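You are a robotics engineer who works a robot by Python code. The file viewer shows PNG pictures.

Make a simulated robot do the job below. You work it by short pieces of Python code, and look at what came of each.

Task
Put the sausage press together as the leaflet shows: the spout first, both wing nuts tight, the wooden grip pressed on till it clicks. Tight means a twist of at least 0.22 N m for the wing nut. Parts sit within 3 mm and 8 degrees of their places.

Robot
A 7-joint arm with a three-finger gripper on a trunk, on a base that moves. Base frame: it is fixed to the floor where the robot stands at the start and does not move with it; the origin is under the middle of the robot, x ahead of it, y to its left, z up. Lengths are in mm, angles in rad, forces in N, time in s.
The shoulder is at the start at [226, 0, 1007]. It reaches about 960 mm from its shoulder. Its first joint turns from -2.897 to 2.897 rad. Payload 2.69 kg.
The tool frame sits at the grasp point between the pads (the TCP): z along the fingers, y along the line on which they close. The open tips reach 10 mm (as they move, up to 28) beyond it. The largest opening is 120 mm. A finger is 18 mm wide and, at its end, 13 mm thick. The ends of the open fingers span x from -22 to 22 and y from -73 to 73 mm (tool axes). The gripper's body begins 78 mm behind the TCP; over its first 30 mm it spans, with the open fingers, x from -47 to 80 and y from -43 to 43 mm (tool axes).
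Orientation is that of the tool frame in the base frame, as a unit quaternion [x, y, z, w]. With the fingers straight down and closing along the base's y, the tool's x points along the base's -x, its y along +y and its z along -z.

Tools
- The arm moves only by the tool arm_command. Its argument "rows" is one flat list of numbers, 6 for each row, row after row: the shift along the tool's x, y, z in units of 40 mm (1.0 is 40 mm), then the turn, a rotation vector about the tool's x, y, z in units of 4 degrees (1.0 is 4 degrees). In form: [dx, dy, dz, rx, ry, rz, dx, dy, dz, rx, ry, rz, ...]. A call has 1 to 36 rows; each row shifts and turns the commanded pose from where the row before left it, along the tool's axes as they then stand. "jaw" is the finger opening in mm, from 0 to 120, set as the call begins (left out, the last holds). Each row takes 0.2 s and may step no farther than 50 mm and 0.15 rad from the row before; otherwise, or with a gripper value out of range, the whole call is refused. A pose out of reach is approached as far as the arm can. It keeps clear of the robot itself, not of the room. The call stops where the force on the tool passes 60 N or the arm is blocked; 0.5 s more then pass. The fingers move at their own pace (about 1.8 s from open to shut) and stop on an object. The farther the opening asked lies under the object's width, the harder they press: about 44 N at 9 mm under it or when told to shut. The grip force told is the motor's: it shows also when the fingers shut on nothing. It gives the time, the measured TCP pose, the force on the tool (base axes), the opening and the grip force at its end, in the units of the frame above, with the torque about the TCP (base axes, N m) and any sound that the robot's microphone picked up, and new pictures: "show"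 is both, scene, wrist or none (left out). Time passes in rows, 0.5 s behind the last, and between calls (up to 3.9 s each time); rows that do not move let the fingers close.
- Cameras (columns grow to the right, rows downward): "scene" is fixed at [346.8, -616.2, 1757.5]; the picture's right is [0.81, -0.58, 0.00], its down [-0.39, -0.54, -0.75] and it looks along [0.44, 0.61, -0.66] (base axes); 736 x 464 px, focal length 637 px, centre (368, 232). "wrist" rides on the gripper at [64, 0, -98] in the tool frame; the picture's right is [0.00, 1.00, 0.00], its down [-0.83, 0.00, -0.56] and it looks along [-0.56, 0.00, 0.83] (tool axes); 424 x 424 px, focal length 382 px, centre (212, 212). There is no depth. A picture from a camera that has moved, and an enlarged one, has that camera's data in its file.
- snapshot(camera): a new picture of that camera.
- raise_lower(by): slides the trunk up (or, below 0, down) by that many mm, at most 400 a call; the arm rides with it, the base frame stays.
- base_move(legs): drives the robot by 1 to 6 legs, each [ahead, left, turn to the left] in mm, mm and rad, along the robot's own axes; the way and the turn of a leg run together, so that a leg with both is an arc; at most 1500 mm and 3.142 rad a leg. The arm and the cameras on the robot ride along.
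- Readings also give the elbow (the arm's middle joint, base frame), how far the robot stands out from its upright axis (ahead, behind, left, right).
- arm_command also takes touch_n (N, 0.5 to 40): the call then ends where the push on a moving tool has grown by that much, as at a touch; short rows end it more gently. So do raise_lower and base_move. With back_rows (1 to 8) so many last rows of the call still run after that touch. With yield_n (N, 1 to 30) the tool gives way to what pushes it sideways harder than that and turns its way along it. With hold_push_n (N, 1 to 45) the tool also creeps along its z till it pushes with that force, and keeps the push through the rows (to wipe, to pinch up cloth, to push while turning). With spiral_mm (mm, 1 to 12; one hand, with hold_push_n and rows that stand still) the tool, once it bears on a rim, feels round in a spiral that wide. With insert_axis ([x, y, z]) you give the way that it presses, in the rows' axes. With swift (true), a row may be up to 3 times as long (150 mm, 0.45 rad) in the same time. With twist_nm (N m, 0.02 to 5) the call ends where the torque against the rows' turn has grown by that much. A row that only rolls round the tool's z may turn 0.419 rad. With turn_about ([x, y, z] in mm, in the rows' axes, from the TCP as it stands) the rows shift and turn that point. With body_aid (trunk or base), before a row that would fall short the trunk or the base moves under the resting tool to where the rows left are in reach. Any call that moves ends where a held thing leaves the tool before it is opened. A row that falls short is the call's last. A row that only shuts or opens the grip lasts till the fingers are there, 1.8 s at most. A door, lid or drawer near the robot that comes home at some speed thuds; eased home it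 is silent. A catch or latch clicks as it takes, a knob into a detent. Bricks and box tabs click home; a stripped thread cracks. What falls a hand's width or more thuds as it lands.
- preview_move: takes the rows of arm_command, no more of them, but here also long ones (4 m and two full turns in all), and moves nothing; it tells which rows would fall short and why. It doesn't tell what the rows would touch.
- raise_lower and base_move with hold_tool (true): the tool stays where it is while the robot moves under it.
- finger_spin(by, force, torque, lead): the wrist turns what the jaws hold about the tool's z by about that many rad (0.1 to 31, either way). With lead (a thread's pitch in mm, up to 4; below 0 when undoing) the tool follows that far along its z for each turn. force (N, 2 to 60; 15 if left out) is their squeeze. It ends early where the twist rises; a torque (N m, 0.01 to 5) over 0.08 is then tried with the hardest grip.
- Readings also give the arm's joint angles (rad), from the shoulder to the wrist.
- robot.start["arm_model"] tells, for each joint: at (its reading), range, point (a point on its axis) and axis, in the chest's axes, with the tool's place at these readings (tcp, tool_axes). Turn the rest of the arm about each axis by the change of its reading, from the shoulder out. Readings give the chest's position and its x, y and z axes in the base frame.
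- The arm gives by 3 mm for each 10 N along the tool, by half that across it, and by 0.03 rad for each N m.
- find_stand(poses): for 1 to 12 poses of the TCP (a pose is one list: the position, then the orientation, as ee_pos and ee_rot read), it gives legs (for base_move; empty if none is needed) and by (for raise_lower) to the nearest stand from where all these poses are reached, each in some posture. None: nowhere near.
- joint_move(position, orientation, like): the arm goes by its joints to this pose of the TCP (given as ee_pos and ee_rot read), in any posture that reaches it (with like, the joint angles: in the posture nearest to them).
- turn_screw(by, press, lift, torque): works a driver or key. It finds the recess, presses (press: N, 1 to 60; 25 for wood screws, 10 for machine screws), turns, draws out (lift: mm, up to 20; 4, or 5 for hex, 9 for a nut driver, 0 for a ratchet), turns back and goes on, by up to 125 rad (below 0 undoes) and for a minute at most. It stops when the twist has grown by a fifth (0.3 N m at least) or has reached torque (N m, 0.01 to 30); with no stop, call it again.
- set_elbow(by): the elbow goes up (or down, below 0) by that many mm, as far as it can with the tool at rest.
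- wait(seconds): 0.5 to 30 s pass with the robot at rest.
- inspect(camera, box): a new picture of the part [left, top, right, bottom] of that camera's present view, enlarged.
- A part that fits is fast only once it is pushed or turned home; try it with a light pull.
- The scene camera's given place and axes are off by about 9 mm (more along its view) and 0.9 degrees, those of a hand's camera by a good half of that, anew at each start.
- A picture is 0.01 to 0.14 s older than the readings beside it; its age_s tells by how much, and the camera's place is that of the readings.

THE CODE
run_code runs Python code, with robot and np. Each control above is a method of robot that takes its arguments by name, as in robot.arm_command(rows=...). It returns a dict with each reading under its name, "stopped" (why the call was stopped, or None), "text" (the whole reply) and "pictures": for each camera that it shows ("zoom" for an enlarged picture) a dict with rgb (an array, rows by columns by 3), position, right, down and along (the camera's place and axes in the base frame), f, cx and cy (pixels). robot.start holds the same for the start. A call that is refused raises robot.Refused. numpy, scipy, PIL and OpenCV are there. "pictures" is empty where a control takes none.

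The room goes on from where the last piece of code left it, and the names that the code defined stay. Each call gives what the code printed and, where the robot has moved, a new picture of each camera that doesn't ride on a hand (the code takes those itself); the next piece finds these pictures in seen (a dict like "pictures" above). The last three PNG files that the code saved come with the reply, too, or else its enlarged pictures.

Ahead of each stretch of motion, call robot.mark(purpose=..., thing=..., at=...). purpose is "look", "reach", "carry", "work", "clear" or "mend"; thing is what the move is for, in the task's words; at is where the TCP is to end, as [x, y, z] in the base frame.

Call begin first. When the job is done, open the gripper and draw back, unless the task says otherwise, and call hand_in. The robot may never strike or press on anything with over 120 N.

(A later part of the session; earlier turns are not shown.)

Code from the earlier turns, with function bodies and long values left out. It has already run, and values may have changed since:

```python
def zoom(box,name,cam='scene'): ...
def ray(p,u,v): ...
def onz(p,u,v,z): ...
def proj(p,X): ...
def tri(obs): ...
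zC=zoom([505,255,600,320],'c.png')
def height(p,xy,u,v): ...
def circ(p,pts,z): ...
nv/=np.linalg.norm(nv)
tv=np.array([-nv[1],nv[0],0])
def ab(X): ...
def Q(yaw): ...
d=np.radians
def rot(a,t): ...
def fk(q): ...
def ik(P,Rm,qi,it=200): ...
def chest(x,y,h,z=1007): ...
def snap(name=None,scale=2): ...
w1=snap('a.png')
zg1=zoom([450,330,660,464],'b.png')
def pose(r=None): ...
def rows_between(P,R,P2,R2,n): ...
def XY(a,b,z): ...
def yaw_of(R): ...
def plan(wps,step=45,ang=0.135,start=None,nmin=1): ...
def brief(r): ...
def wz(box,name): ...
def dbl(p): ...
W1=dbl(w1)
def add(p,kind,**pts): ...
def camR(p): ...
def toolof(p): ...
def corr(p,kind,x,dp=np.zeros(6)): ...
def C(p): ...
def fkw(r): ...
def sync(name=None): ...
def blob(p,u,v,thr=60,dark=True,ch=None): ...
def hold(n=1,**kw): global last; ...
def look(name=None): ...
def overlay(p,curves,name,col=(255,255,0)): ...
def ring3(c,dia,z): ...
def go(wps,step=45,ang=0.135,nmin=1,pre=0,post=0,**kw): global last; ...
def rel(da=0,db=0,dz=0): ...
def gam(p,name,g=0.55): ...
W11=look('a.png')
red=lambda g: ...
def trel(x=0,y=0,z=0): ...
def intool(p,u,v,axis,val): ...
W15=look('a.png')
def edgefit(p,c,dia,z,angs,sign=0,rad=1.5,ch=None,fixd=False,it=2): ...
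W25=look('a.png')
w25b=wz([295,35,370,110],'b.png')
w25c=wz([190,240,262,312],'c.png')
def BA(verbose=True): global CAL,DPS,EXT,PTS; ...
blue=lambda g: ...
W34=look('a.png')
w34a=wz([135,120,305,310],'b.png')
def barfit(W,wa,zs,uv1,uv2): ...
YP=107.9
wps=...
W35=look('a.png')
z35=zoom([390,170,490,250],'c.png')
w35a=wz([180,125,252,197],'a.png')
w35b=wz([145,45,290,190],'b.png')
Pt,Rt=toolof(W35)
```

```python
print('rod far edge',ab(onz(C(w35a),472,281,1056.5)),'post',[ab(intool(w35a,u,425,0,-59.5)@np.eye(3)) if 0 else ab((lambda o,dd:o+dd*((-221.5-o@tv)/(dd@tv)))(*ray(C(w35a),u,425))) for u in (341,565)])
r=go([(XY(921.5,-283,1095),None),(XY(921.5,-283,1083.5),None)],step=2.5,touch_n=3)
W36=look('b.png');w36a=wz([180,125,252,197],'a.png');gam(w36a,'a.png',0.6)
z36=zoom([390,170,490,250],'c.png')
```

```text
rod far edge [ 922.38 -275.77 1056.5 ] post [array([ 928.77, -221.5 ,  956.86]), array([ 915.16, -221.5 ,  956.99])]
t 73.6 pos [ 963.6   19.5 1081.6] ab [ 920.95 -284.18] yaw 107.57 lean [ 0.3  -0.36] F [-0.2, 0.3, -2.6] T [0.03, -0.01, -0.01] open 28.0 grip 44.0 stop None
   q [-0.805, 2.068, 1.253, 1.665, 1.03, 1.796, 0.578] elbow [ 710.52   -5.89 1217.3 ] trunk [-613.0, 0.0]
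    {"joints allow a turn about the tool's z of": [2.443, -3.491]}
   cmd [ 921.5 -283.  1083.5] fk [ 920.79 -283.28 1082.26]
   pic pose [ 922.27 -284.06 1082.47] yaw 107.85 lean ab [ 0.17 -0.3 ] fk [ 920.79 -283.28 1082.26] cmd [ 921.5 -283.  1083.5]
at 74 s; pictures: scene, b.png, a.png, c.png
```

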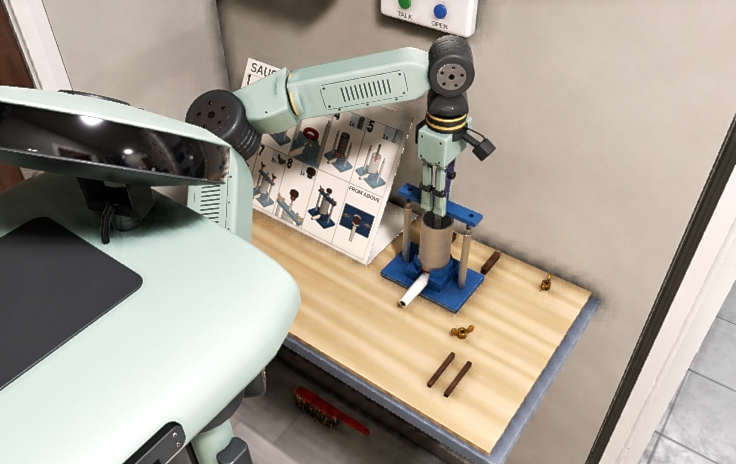

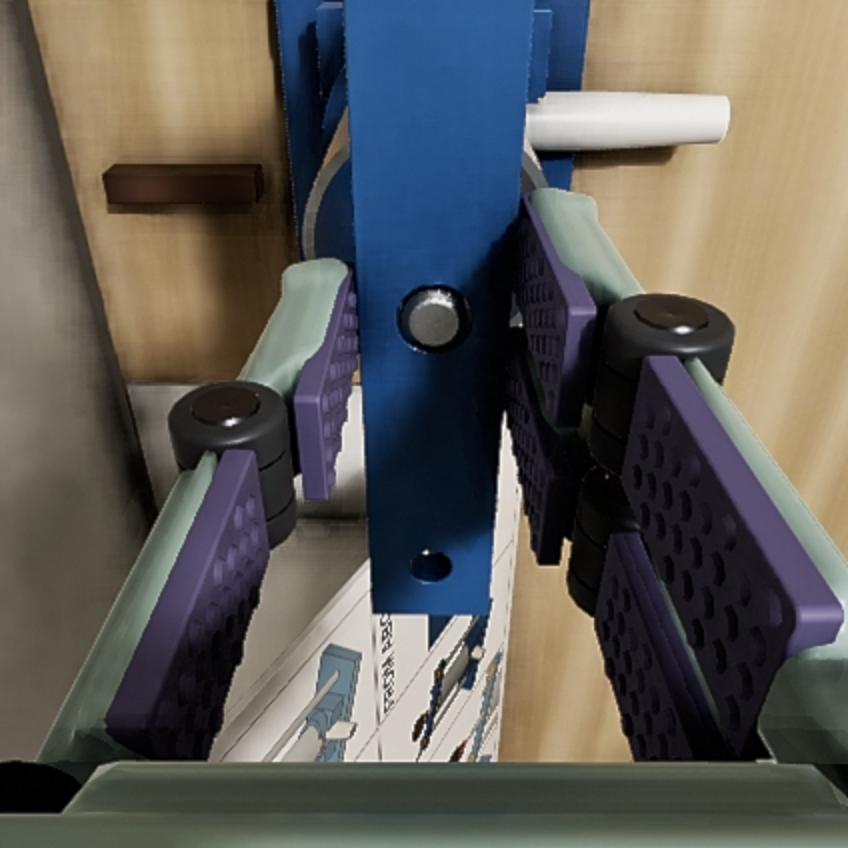

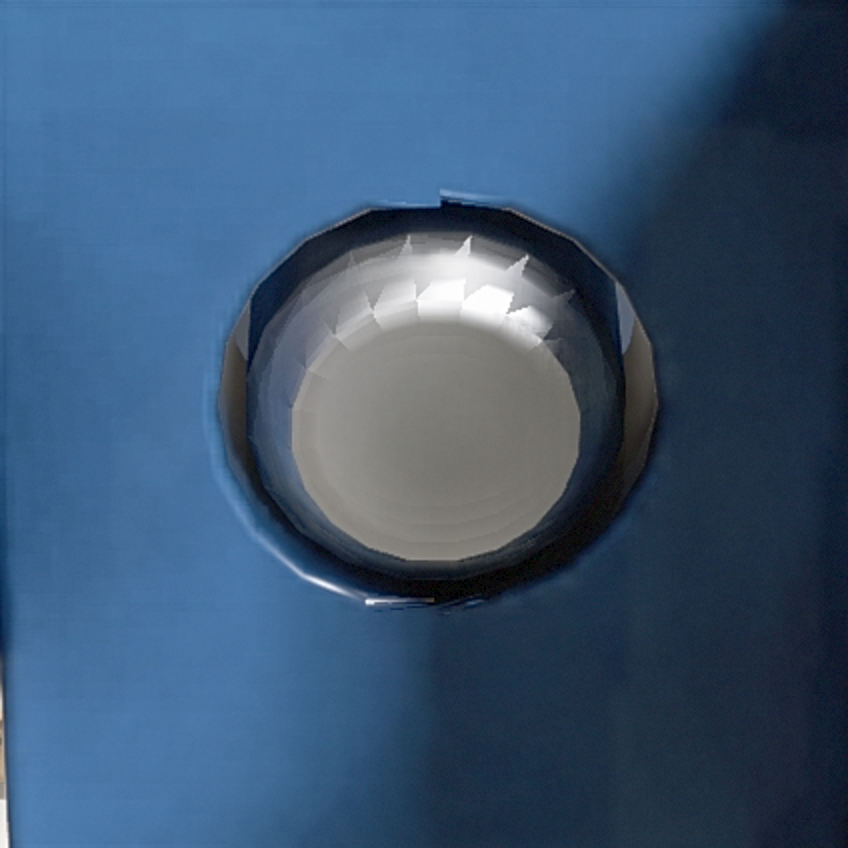

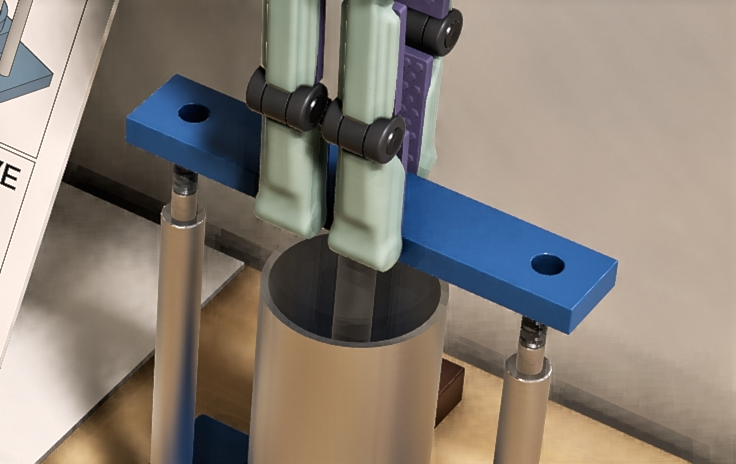

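```python
w36b=wz([182,248,252,318],'a.png');gam(w36b,'a.png',0.5)
for z in (1058,1059.2,1060.5):
    hh=[ab(onz(C(z36),u,v,z)) for u,v in ((194,113),(548,264))];print(z,hh,[0.587*h[0]-0.808*h[1] for h in hh])
hh=[ab(onz(C(z35),u,v,1046.8)) for u,v in ((186,150),(538,299))];print([0.587*h[0]-0.808*h[1] for h in hh])
hh=[ab(PTS[k]) for k in ('pL','pR')];print(hh,[0.587*h[0]-0.808*h[1] for h in hh])
z36b=zoom([395,180,425,215],'b.png');z36c=zoom([455,205,485,240],'c.png')
for p,n in ((z36b,'b.png'),(z36c,'c.png')):
    overlay(p,[ring3(PTS[k],10,1059.2) for k in ('pL','pR')]+[ring3(PTS[k],8,1030) for k in ('pL','pR')],n)
```

```text
1058 [array([ 925.13, -221.4 , 1058.  ]), array([ 923.86, -346.04, 1058.  ])] [np.float64(721.9439405723915), np.float64(821.9051307141565)]
1059.2 [array([ 923.77, -222.22, 1059.2 ]), array([ 922.51, -346.64, 1059.2 ])] [np.float64(721.8074496435937), np.float64(821.5959477898045)]
1060.5 [array([ 922.3, -223.1, 1060.5]), array([ 921.04, -347.29, 1060.5 ])] [np.float64(721.6595844707294), np.float64(821.2609996217567)]
[np.float64(719.6782089381657), np.float64(819.7610990371359)]
[array([ 921.07, -221.52, 1046.83]), array([ 920.17, -345.52, 1046.75])] [np.float64(719.6517425010281), np.float64(819.3178932347787)]
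at 74 s; pictures: a.png, b.png, c.png
```

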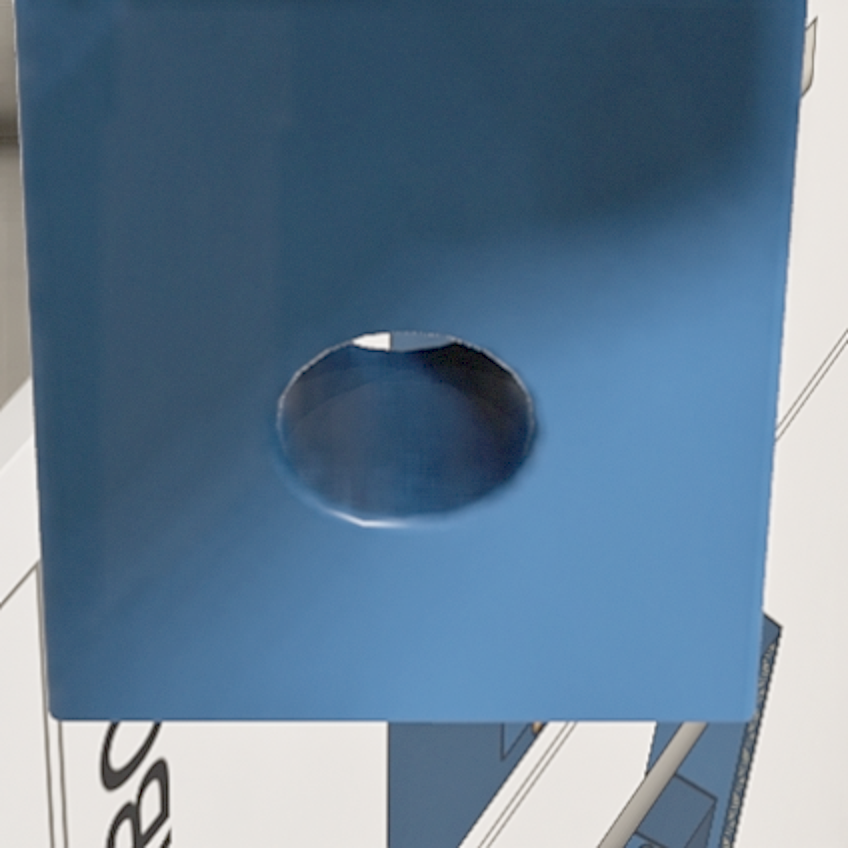

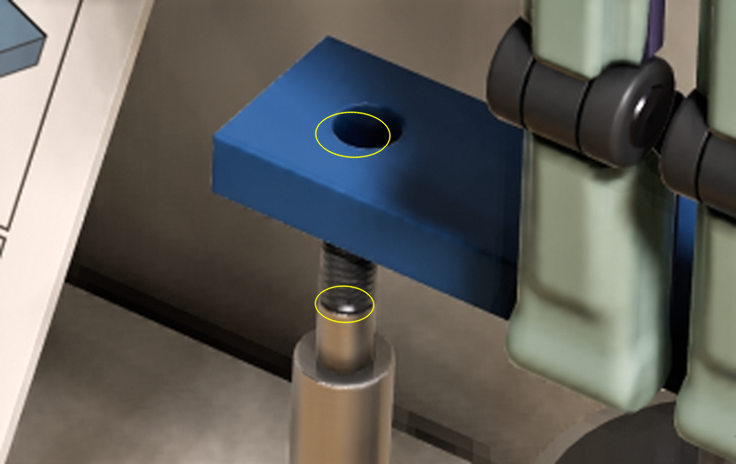

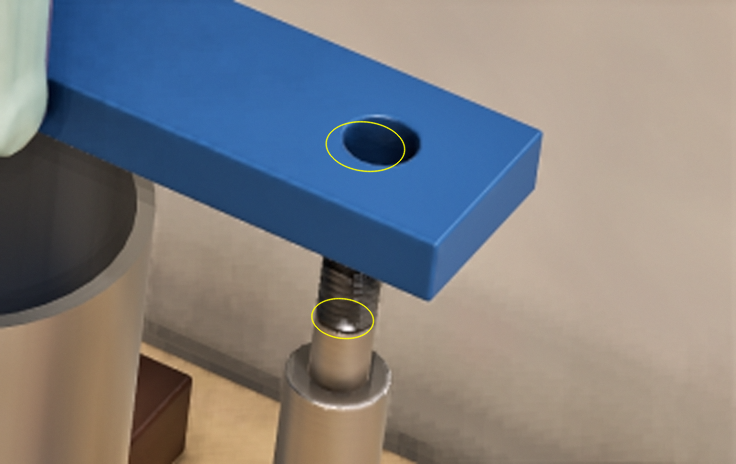

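```python
r=go([(rel(-1.4,1.5,0),None),(rel(-1.4,1.5,-3),None),(rel(-1.4,1.5,-33),None)],step=2.5,touch_n=6)
W37=look('b.png')
z37=zoom([390,170,490,250],'c.png')
```

```text
t 77.4 pos [ 962.    20.7 1052.9] ab [ 919.81 -282.54] yaw 107.57 lean [ 0.3  -0.36] F [0.0, -0.1, -2.3] T [0.06, 0.02, -0.01] open 28.0 grip 43.8 stop stopped in row 15: the force on the tool changed by as much as was asked; the commanded pose now lies on the row's line, as far along as the tool got
   q [-0.82, 2.03, 1.281, 1.728, 1.061, 1.751, 0.559] elbow [ 711.82    5.37 1205.1 ] trunk [-614.0, -1.0]
    {"joints allow a turn about the tool's z of": [2.443, -3.491], 'stopped in row 15': "the force on the tool changed by as much as was asked; the commanded pose now lies on the row's line, as far along as the tool got"}
   cmd [ 920.1  -281.5  1052.69] fk [ 919.91 -282.11 1052.48]
   pic pose [ 920.12 -282.34 1054.17] yaw 107.80 lean ab [ 0.18 -0.21] fk [ 919.91 -282.11 1052.48] cmd [ 920.1  -281.5  1052.69]
at 77 s; pictures: scene, b.png, c.png
```

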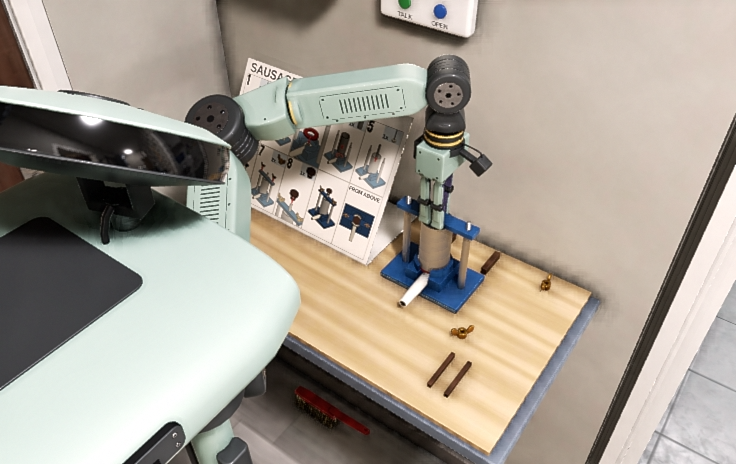

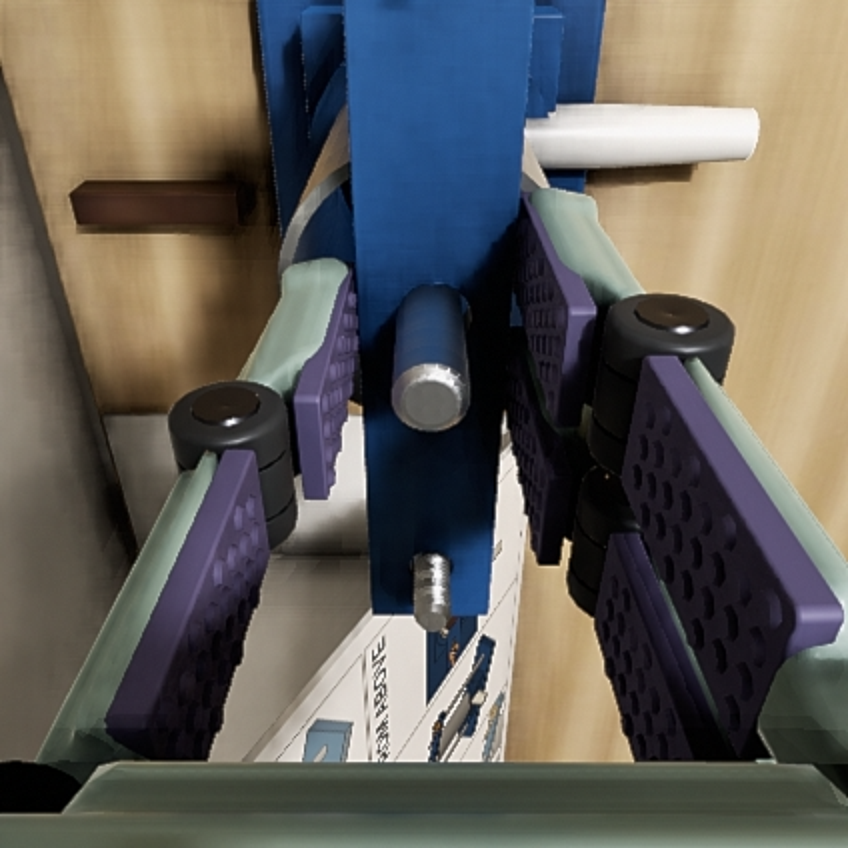

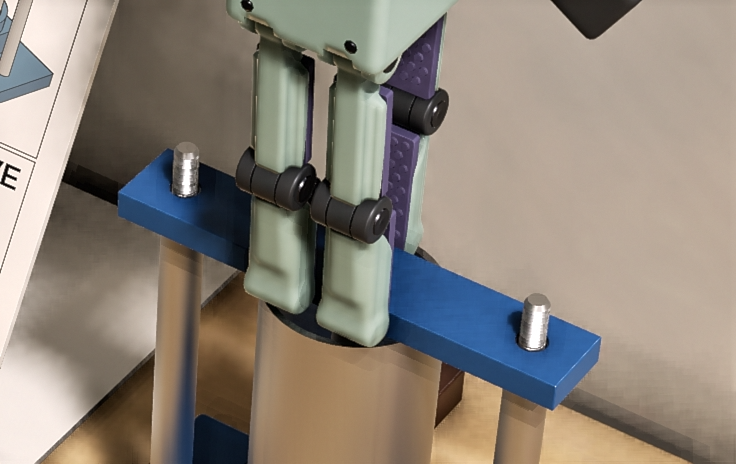

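```python
print('board back',ab(onz(C(W15),420,590,870)),ab(onz(C(W25),450,588,869)),ab(onz(C(zC),645,265,869)))
for z in (855,860,864): print('blue corner',z,ab(onz(C(zC),706,322,z)),ab(onz(C(W25),272,573,z)),ab(onz(C(W11),322,634,z)))
print('tri blue',ab(tri([(C(zC),706,322),(C(W25),272,573),(C(W11),322,634)])[0]))
print('skirting',ab(onz(C(W1),470,302,0)),ab(height(C(W1),onz(C(W1),470,302,0),470,322)))
# nuts
for z in (889,891,893):
    A=onz(C(w25b),668,208,z);Bq=onz(C(w25b),245,640,z);print(z,ab(A),ab(Bq),ab((A+Bq)/2),np.degrees(np.arctan2(*(A-Bq)[1::-1])),np.linalg.norm(A-Bq))
print('n1',edgefit(w25b,XY(832,-399.5,0),17,882,np.arange(0,360,6),rad=1.5),edgefit(w25b,XY(832,-399.5,0),8.5,882,np.arange(0,360,6),rad=1.0))
A=onz(C(w25c),407,320,891);Bq=onz(C(w25c),414,630,891);print('n2',ab(A),ab(Bq),np.degrees(np.arctan2(*(Bq-A)[1::-1])))
# palm
Pt,Rt=toolof(w1)
def stool(p,u,v,axis,val,Pt,Rt):
    o,dd=ray(C(p),u,v);o=Rt.T@(o-Pt);dd=Rt.T@dd;return o+dd*(val-o[axis])/dd[axis]
b=stool(zg1,487,355,2,-78,Pt,Rt);print('palm',b,stool(zg1,508,268,0,b[0],Pt,Rt));t=stool(zg1,508,268,0,b[0],Pt,Rt);print(stool(zg1,583,135,2,t[2],Pt,Rt),stool(zg1,245,115,2,t[2],Pt,Rt))
zz=zoom([400,45,510,215],'a.png')
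```

```text
board back [1067.47 -287.64  870.  ] [1069.51 -469.14  869.  ] [1067.67 -548.01  869.  ]
blue corner 855 [1071.61 -566.64  855.  ] [1072.54 -568.03  855.  ] [1069.46 -568.53  855.  ]
blue corner 860 [1066.43 -567.35  860.  ] [1067.5  -566.64  860.  ] [1064.38 -565.61  860.  ]
blue corner 864 [1062.28 -567.91  864.  ] [1063.47 -565.53  864.  ] [1060.31 -563.27  864.  ]
tri blue [1067.93 -567.07  858.22]
skirting [1062.53 -548.66    0.  ] [1063.03 -552.33   76.64]
889 [ 820.14 -388.05  889.  ] [ 845.67 -409.18  889.  ] [ 832.9  -398.62  889.  ] 158.68867600360034 33.14060882341933
891 [ 819.73 -388.75  891.  ] [ 845.07 -409.73  891.  ] [ 832.4  -399.24  891.  ] 158.68867600360034 32.89667888524768
893 [ 819.32 -389.45  893.  ] [ 844.47 -410.27  893.  ] [ 831.89 -399.86  893.  ] 158.68867600360034 32.652748947075914
n1 (array([ 832.84, -398.84,  882.  ]), np.float64(17.047184989764947), 0.11260434191358826) (array([ 832.65, -399.19,  882.  ]), np.float64(8.685676352348917), 0.03015583751696438)
n2 [1010.56 -471.32  891.  ] [1045.76 -470.05  891.  ] 20.36543537634071
palm [ 21.71 -43.04 -78.  ] [  21.71  -39.53 -118.47]
[ -34.76  -41.14 -118.47] [  15.92   42.44 -118.47]
at 77 s; pictures: a.png
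```

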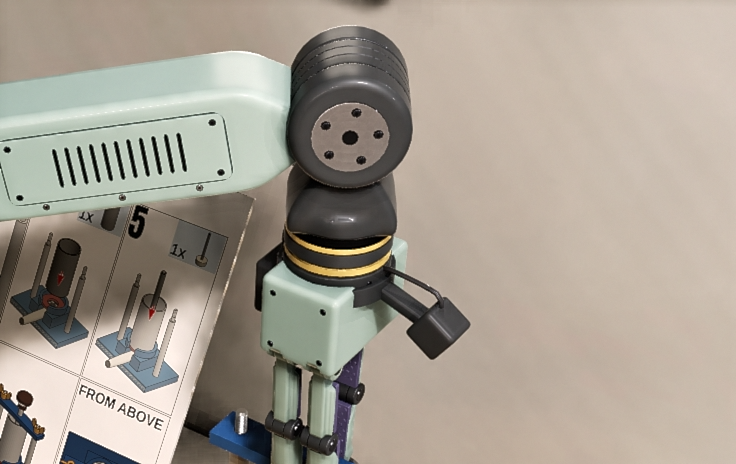

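```python
robot.mark(purpose='clear',thing='crossbar',at=[float(x) for x in rel(0,0,45)])
r=hold(1,jaw=36)
YN=158.7
wps=[(XY(919,-282,1085),Q(d(YP))),(XY(900,-300,1103),Q(d(YP+10))),(XY(850,-365,1070),Q(d(YN-16))),(XY(833,-397,1000),Q(d(YN-2))),(XY(832.4,-399.3,940),Q(d(YN)))]
print(robot.preview_move(rows=plan(wps,step=36)[0])['text'])
robot.mark(purpose='reach',thing='wing nut',at=[float(x) for x in XY(832.4,-399.3,902)])
r=go(wps,step=36)
W38=look('a.png')
```

```text
t 78.1 pos [ 961.6   19.6 1052.2] ab [ 919.08 -283.46] yaw 107.57 lean [ 0.3  -0.36] F [-0.8, 0.4, -0.7] T [0.0, 0.02, 0.0] open 35.6 grip 0.1 stop None
   q [-0.82, 2.03, 1.279, 1.726, 1.061, 1.751, 0.559] elbow [ 712.62    0.79 1206.6 ] trunk [-614.0, -1.0]
    {'mean force': [-0.19, -0.01, -0.33], "joints allow a turn about the tool's z of": [2.443, -3.491]}
every row is in reach
t 80.6 pos [ 915.5 -116.7  941.3] ab [ 832.5  -398.38] yaw 158.68 lean [0.13 0.09] F [0.0, 0.3, 0.7] T [-0.03, -0.03, 0.03] open 35.6 grip 0.2 stop None
   q [-0.602, 1.888, 1.37, 2.053, 1.201, 1.593, -0.798] elbow [ 770.05  -44.65 1156.7 ] trunk [-614.0, -1.0]
    {"joints allow a turn about the tool's z of": [3.84, -2.269]}
   cmd [ 832.4 -399.3  940. ] fk [ 831.36 -399.58  941.49]
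   pic pose [ 832.9  -398.34  942.46] yaw 158.95 lean ab [0.2  0.04] fk [ 831.36 -399.58  941.49] cmd [ 832.4 -399.3  940. ]
at 81 s; pictures: scene, a.png
```

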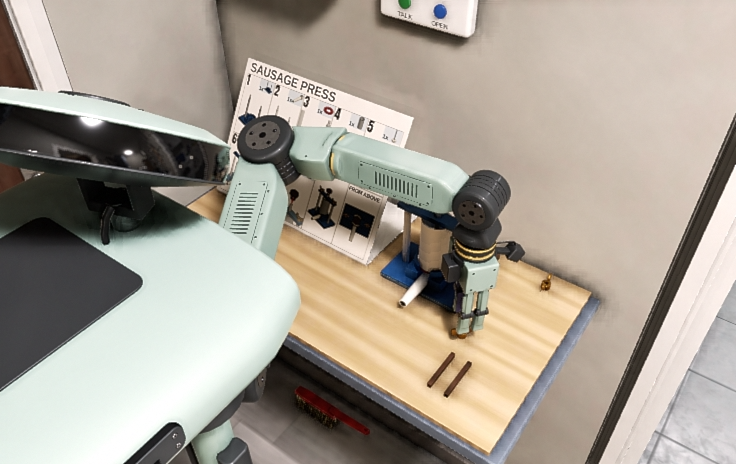

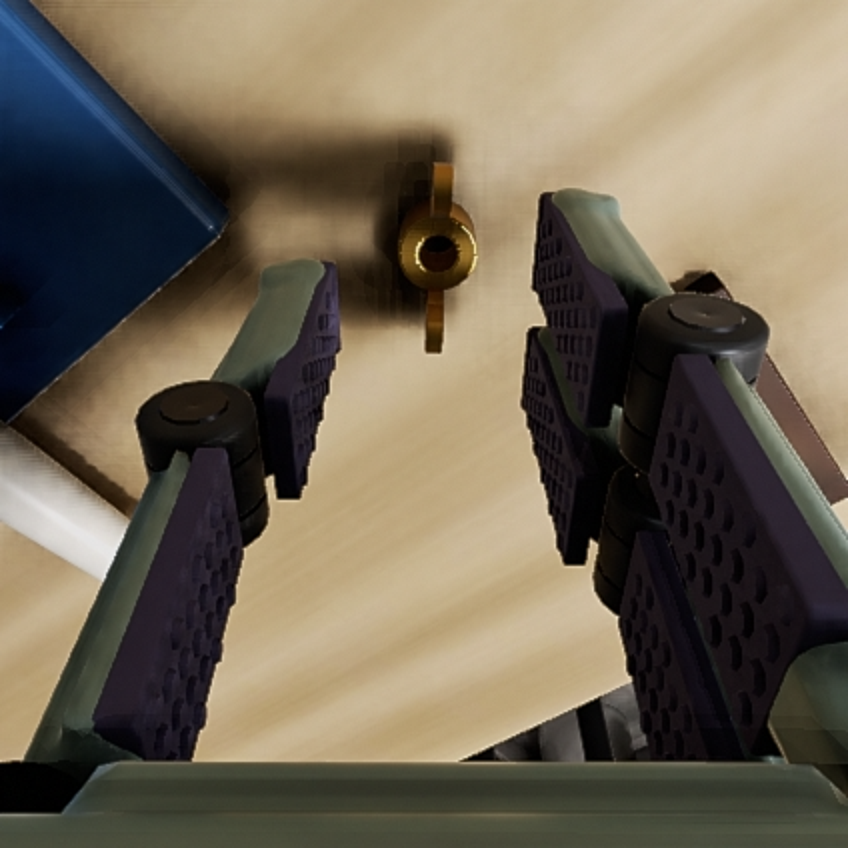

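```python
w38a=wz([165,72,275,182],'a.png');gam(w38a,'a.png',0.6)
Pt,Rt=toolof(W38)
for z in (881,882.5,884):
    h=onz(C(W38),438,254,z)
    e1=edgefit(w38a,h,17,z,np.arange(0,360,6),rad=1.0);e2=edgefit(w38a,h,8.6,z,np.arange(0,360,6),rad=0.8,sign=1);print(e1,e2,Rt.T@(XY(*e2[0])-Pt))
A=onz(C(W38),443,170,890);Bq=onz(C(W38),433,345,890);print(Rt.T@(A-Pt),Rt.T@(Bq-Pt),np.degrees(np.arctan2(*(Bq-A)[1::-1])))
```

```text
(array([ 830.27, -397.46,  881.  ]), np.float64(17.08580453741068), 0.13280707647041723) (array([ 830.66, -397.84,  881.  ]), np.float64(8.842759905418534), 0.04255847524716572) [-2.19  1.2  61.45]
(array([ 830.73, -397.8 ,  882.5 ]), np.float64(16.929113227393422), 0.12506631666338297) (array([ 831.1 , -398.19,  882.5 ]), np.float64(8.790685348477709), 0.04430724430065869) [-1.62  1.19 59.95]
(array([ 831.2 , -398.17,  884.  ]), np.float64(16.777730776038812), 0.13500528518261135) (array([ 831.56, -398.54,  884.  ]), np.float64(8.72310442652122), 0.04683375105203558) [-1.04  1.17 58.45]
[18.98  1.88 52.5 ] [-20.51   0.18  52.41] 156.49903513769144
at 81 s; pictures: a.png
```

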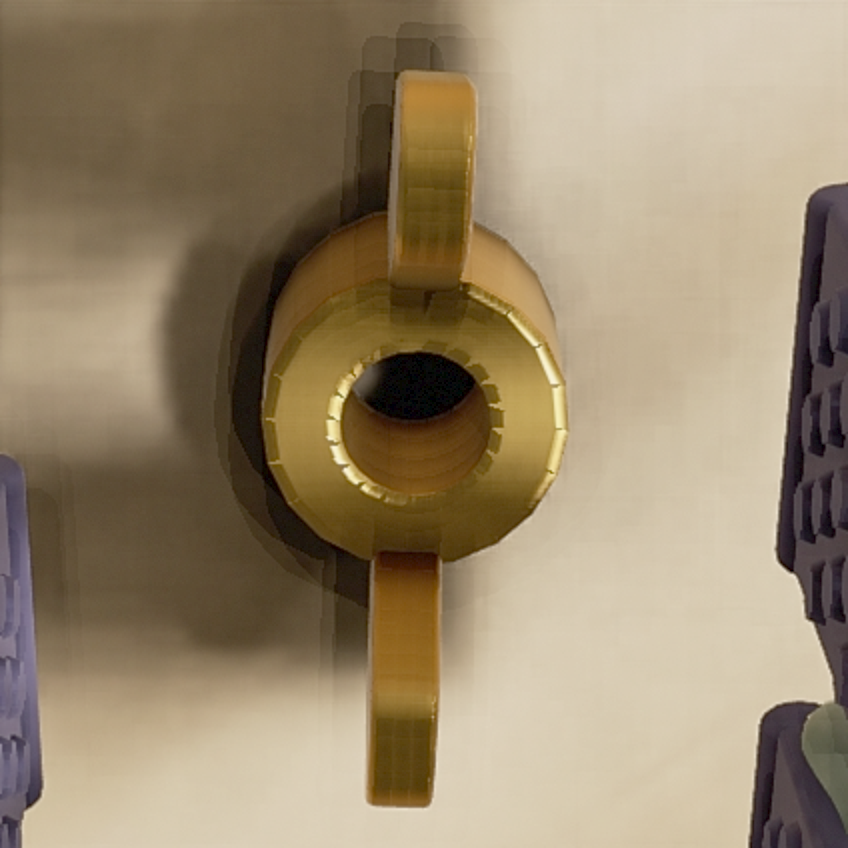

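```python
add(w38a,'w',n1=(416,423))
YN=156.5
r=go([(XY(831.3,-399,925),Q(d(YN))),(XY(831.3,-399,903.5),Q(d(YN)))],step=9,jaw=28)
W39=look('a.png')
w39a=wz([160,100,280,220],'b.png');gam(w39a,'b.png',0.6)
z39=zoom([440,305,490,350],'c.png')
```

```text
t 81.9 pos [ 913.2 -120.1  902.8] ab [ 829.25 -400.88] yaw 156.23 lean [0.02 0.11] F [-0.2, 0.3, 0.8] T [-0.01, -0.02, 0.0] open 27.7 grip 0.0 stop None
   q [-0.595, 1.845, 1.44, 2.093, 1.271, 1.545, -0.778] elbow [ 775.42  -42.74 1137.8 ] trunk [-614.0, -1.0]
    {"joints allow a turn about the tool's z of": [3.84, -2.269]}
   cmd [ 831.3 -399.   903.5] fk [ 829.38 -400.44  904.17]
   pic pose [ 830.11 -400.29  902.93] yaw 156.38 lean ab [0.09 0.15] fk [ 829.38 -400.44  904.17] cmd [ 831.3 -399.   903.5]
at 82 s; pictures: scene, a.png, b.png, c.png
```

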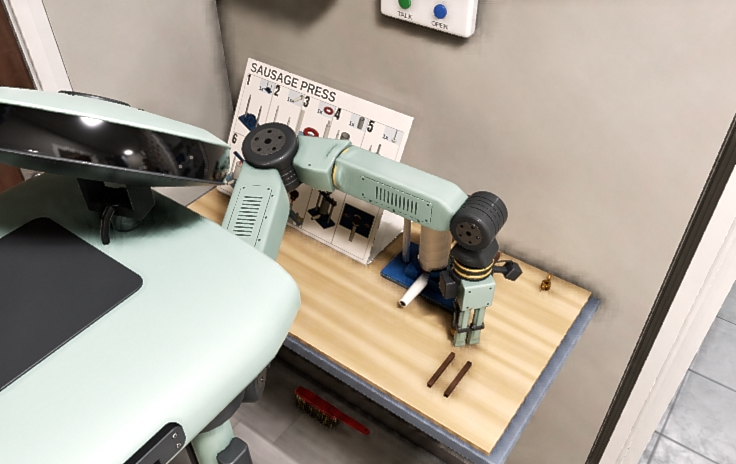

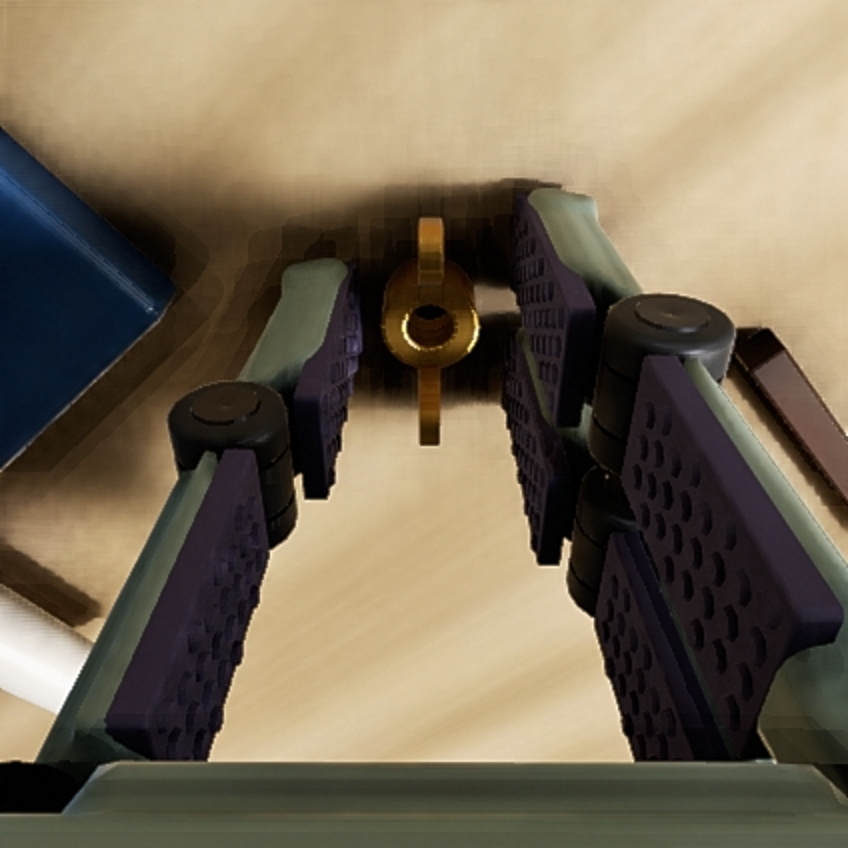

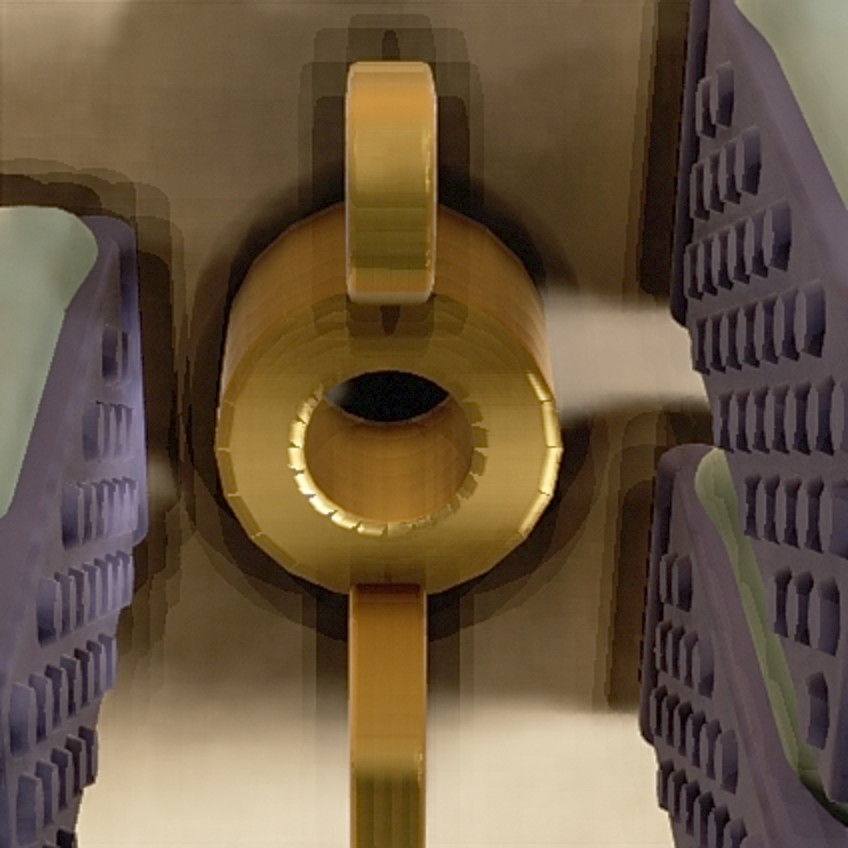

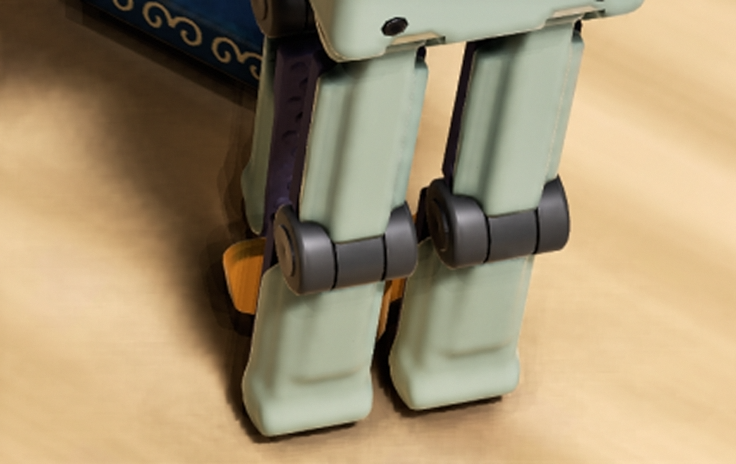

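```python
r=hold(1,jaw=8)
W40=look('a.png')
w40a=wz([160,100,280,220],'b.png');gam(w40a,'b.png',0.6)
Pt,Rt=toolof(W40)
for dz in (19,20.5,22):
    z=Pt[2]-dz;h=onz(C(W40),435,327,z)
    e1=edgefit(w40a,h,17,z,np.arange(0,360,6),rad=1.0);e2=edgefit(w40a,h,8.6,z,np.arange(0,360,6),rad=0.8,sign=1);print(e1,e2,Rt.T@(XY(*e2[0])-Pt))
```

```text
t 82.9 pos [ 913.1 -120.3  904.6] ab [ 829.09 -401.04] yaw 156.23 lean [0.02 0.11] F [0.8, 0.7, 0.5] T [-0.03, 0.02, 0.01] open 16.0 grip 32.8 stop None
   q [-0.595, 1.847, 1.438, 2.091, 1.269, 1.546, -0.778] elbow [ 775.52  -44.04 1136.9 ] trunk [-614.0, -1.0]
    {'mean force': [0.2, 0.06, 0.18], "joints allow a turn about the tool's z of": [3.84, -2.269]}
   pic pose [ 831.35 -400.32  905.58] yaw 156.52 lean ab [0.1  0.09] fk [ 829.86 -400.52  905.47] cmd [ 831.3 -399.   903.5]
(array([ 831.95, -401.76,  886.58]), np.float64(17.048402915142457), 0.1154099540534066) (array([ 831.82, -401.74,  886.58]), np.float64(8.732023820936107), 0.07807899554033249) [ 1.29  0.79 19.  ]
(array([ 831.39, -401.27,  885.08]), np.float64(17.222040456478318), 0.10887579985740903) (array([ 831.26, -401.25,  885.08]), np.float64(8.807756546177817), 0.0691611909692531) [ 0.55  0.8  20.5 ]
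(array([ 830.83, -400.76,  883.58]), np.float64(17.39924384424318), 0.14245625509219728) (array([ 830.7 , -400.78,  883.58]), np.float64(8.893023724202394), 0.07913665010517379) [-0.19  0.83 22.  ]
at 83 s; pictures: scene, a.png, b.png
```

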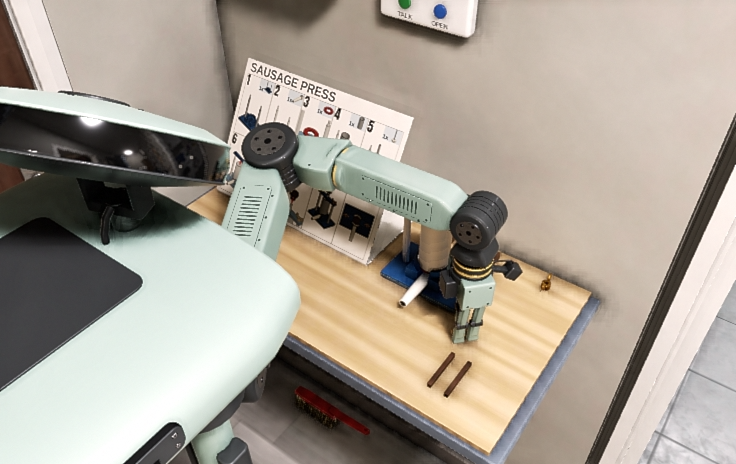

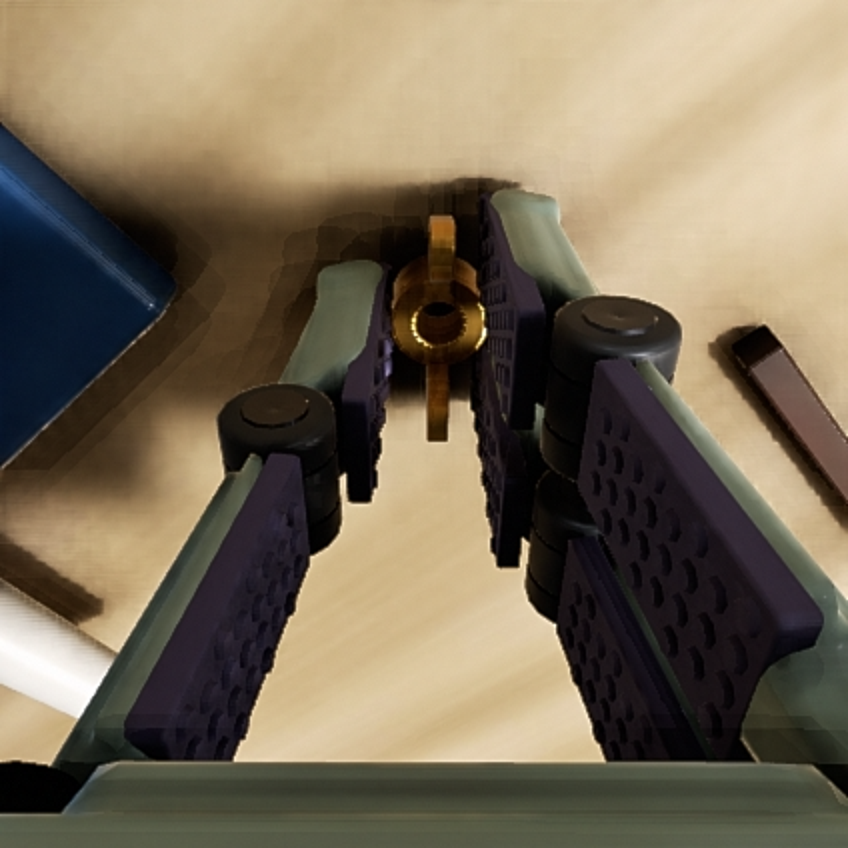

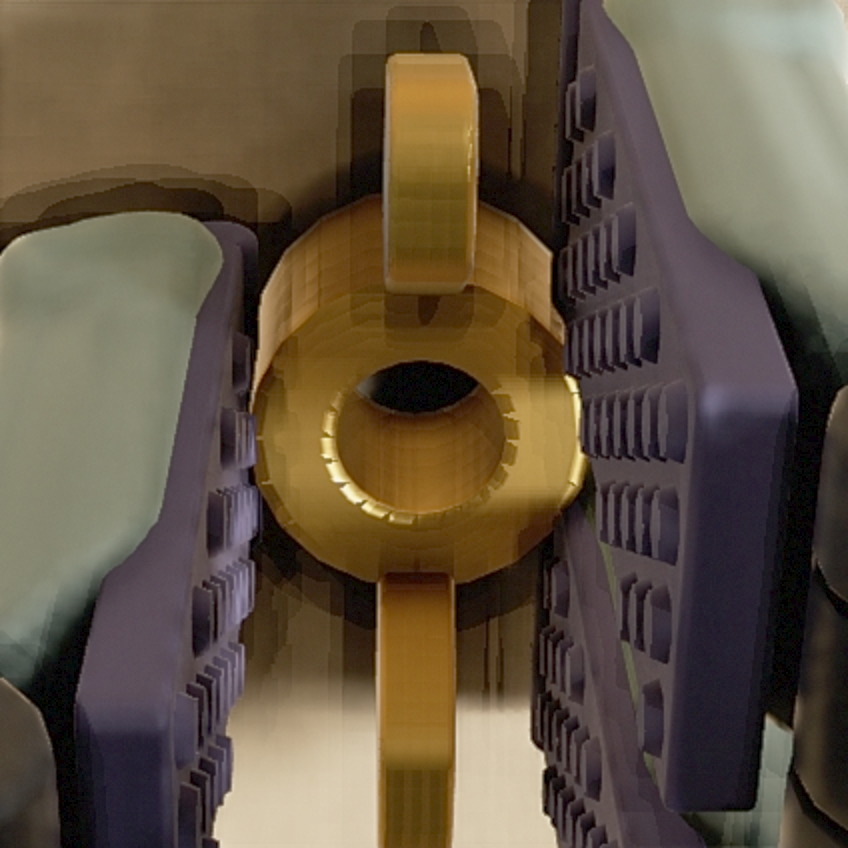

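```python
import itertools
def boxpts(x,y,z,n=4): return np.array(list(itertools.product(np.linspace(*x,n),np.linspace(*y,n),np.linspace(*z,n))))
def handpts(o):
    cam=boxpts((47,82),(-16,16),(-125,-82));palm=boxpts((-47,35),(-44,44),(-150,-78),7)
    f=np.r_[boxpts((-22,22),(o/2,o/2+19),(-78,30),8),boxpts((-9,9),(-o/2-19,-o/2),(-78,30),8)]
    t=np.linspace(0,6.28,16);wr=np.array([[58*np.cos(a),58*np.sin(a),z] for a in t for z in (-190,-235,-280)])
    return np.r_[cam,palm,f,wr]
def dbox(X,lo,hi): return np.linalg.norm(np.maximum(np.maximum(np.array(lo)-X,X-np.array(hi)),0),axis=1)
def dcyl(X,c,r,z0,z1): return np.hypot(np.maximum(np.hypot(X[:,0]-c[0],X[:,1]-c[1])-r,0),np.maximum(np.maximum(z0-X[:,2],X[:,2]-z1),0))
def clear(pp,rr,o,skip=()):
    H=handpts(o);res={}
    for P,R in zip(pp,rr):
        X=P+R.apply(H);X=np.c_[X@nv,X@tv,X[:,2]]
        lf=np.where((X[:,1]>-158)&(X[:,1]<270)&(X[:,2]<1145),np.maximum((878+0.56*(X[:,2]-876)-X[:,0])*0.87,0),1e3)
        s=np.linspace(0,1,30);edge=np.c_[878+150*s,np.full(30,-158),876+268*s]
        lf=np.minimum(lf,np.linalg.norm(X[:,None]-edge[None],axis=2).min(1))
        dd=dict(bar=dbox(X,(906,-362,1020),(935,-205,1031)),rod=dcyl(X,(921,-283.5),6,1000,1060),pL=dcyl(X,(921,-221.5),7,880,1047),pR=dcyl(X,(920,-345.5),7,880,1047),cyl=dcyl(X,(921,-283.5),38,880,1021),plate=dbox(X,(867,-368,860),(978,-198,888)),wall=1069-X[:,0],leaf=lf)
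        for k,v in dd.items():
            if k not in skip: res[k]=min(res.get(k,1e3),round(float(v.min())))
    return res
YS=311
wps=[(XY(830,-397,950),Q(d(YN+3))),(XY(828,-365,1020),Q(d(YN+30))),(XY(845,-300,1085),Q(d(YN+80))),(XY(890,-240,1105),Q(d(YN+128))),(XY(921,-221.5,1090),Q(d(YS)))]
rows,pp,rr=plan(wps,step=40,ang=0.145);print(len(rows)//6,clear(pp,rr,16),robot.preview_move(rows=rows)['text'])
```

```text
20 {'bar': 29, 'rod': 19, 'pL': 13, 'pR': 41, 'cyl': 36, 'plate': 20, 'wall': 89, 'leaf': 50} every row is in reach
at 83 s; pictures: scene
```

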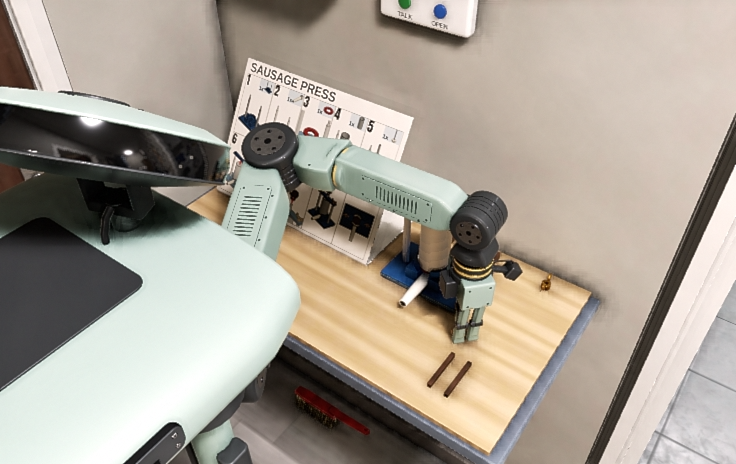

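```python
robot.mark(purpose='carry',thing='wing nut',at=[float(x) for x in XY(921,-221.5,1080)])
r=go(wps,step=40,ang=0.145,post=1)
W41=look('a.png')
w41a=wz([160,90,280,210],'b.png');gam(w41a,'b.png',0.6)
z41=zoom([385,170,435,215],'c.png')
```

```text
t 87.6 pos [ 945.2   80.1 1091.3] ab [ 922.52 -220.87] yaw -49.18 lean [0.15 0.06] F [0.5, 0.6, -1.2] T [-0.01, -0.03, 0.03] open 16.0 grip 32.7 stop None
   q [-0.956, 2.108, 1.262, 1.662, 0.995, 1.785, -2.82] elbow [ 670.74   21.6  1230.9 ] trunk [-614.0, -1.0]
    {"joints allow a turn about the tool's z of": [5.934, -0.175]}
   cmd [ 921.  -221.5 1090. ] fk [ 922.33 -221.74 1090.36]
   pic pose [ 924.07 -221.1  1091.47] yaw -48.86 lean ab [0.22 0.03] fk [ 922.33 -221.74 1090.36] cmd [ 921.  -221.5 1090. ]
at 88 s; pictures: scene, a.png, b.png, c.png
```

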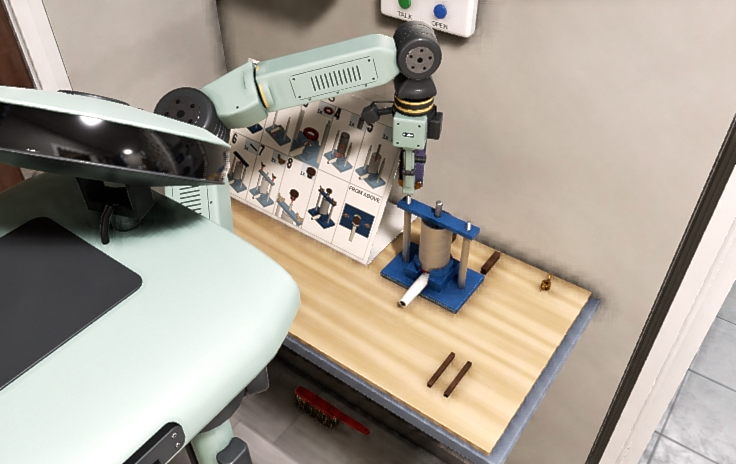

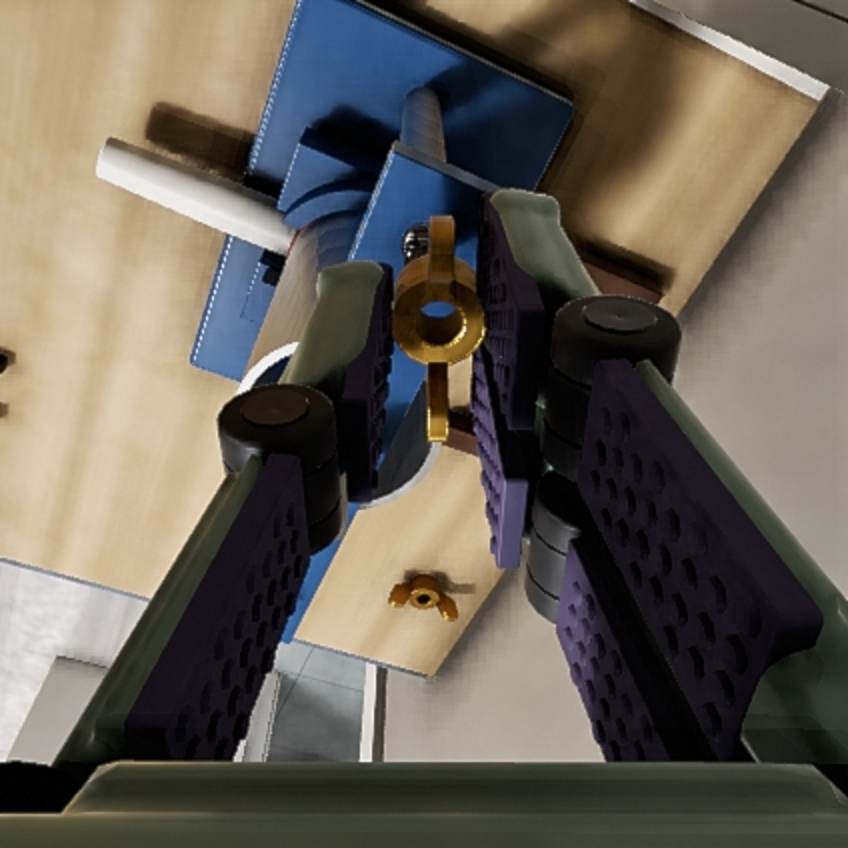

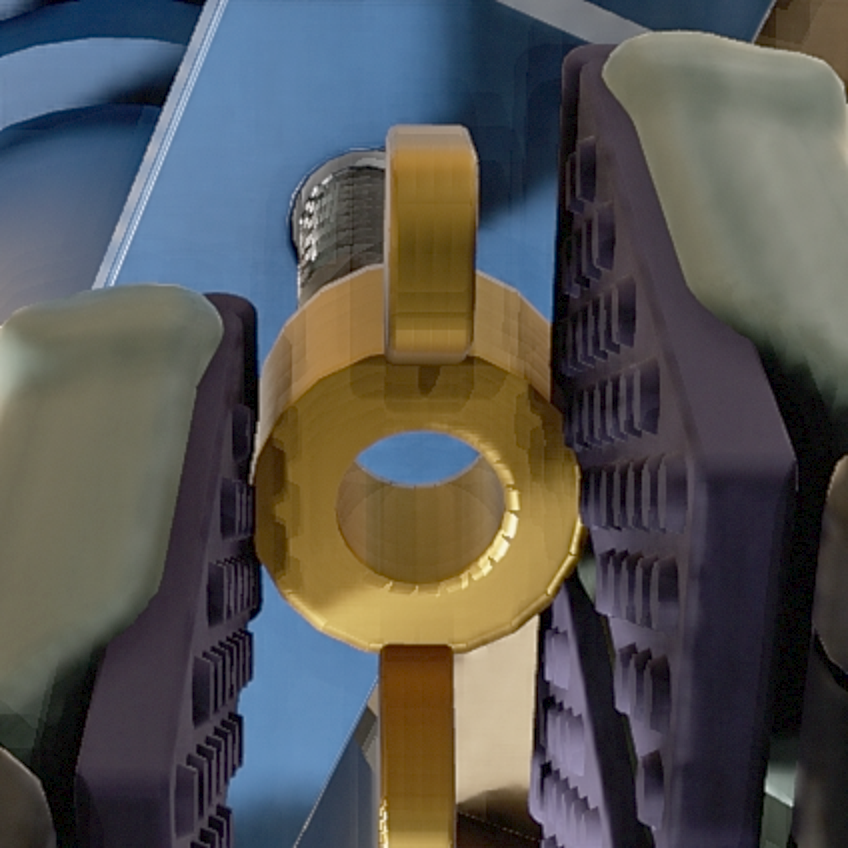

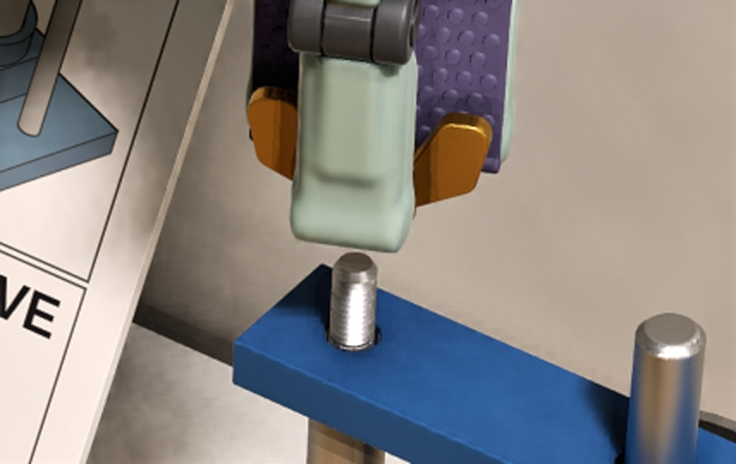

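```python
Pt,Rt=toolof(W41)
def tz(p,u,v,z): return Rt.T@(onz(C(p),u,v,z)-Pt)
print('stud left edge',tz(w41a,299,290,1041),tz(w41a,297,230,1032))
print('hole in bar',edgefit(w41a,onz(C(w41a),366,222,1030.4),10,1030.4,np.arange(95,205,5),rad=1.0,fixd=True))
print('tool',ab(Pt),'nut',ab(Pt+Rt@[0.2,0.8,34.3]))
def Lc(p,u,v,z):
    X=ab(onz(C(p),u,v,z));return X
print('stud top scene',Lc(z41,355,262,1046.8),'wing tips',Lc(z41,254,98,1076),Lc(z41,487,128,1076),(Lc(z41,254,98,1076)+Lc(z41,487,128,1076))/2)
overlay(w41a,[ring3(PTS['pL'],8,z) for z in (1030.4,1038,1045)]+[ring3(Pt+Rt@[0.2,0.8,34.3],17,Pt[2]-34.3)],'b.png')
overlay(z41,[ring3(PTS['pL'],8,z) for z in (1030.4,1045)]+[[Pt+Rt@[x,0.8,zz] for x,zz in ((21.5,22),(21.5,14),(15,12.5),(-15,12.5),(-21.5,14),(-21.5,22))],[Pt+Rt@[x,-21,zz] for x,zz in ((9,10),(9,27),(-9,27),(-9,10))]],'c.png')
```

```text
stud left edge [ 0.31 -6.01 50.45] [ 0.66 -6.34 59.44]
hole in bar (array([ 922.61, -221.56, 1030.4 ]), 10, 0.0736942911003009)
tool [ 924.07 -221.1  1091.47] nut [ 924.86 -220.59 1057.17]
stud top scene [ 921.65 -221.49 1046.8 ] wing tips [ 918.06 -201.68 1076.  ] [ 934.03 -239.12 1076.  ] [ 926.04 -220.4  1076.  ]
at 88 s; pictures: b.png, c.png
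```

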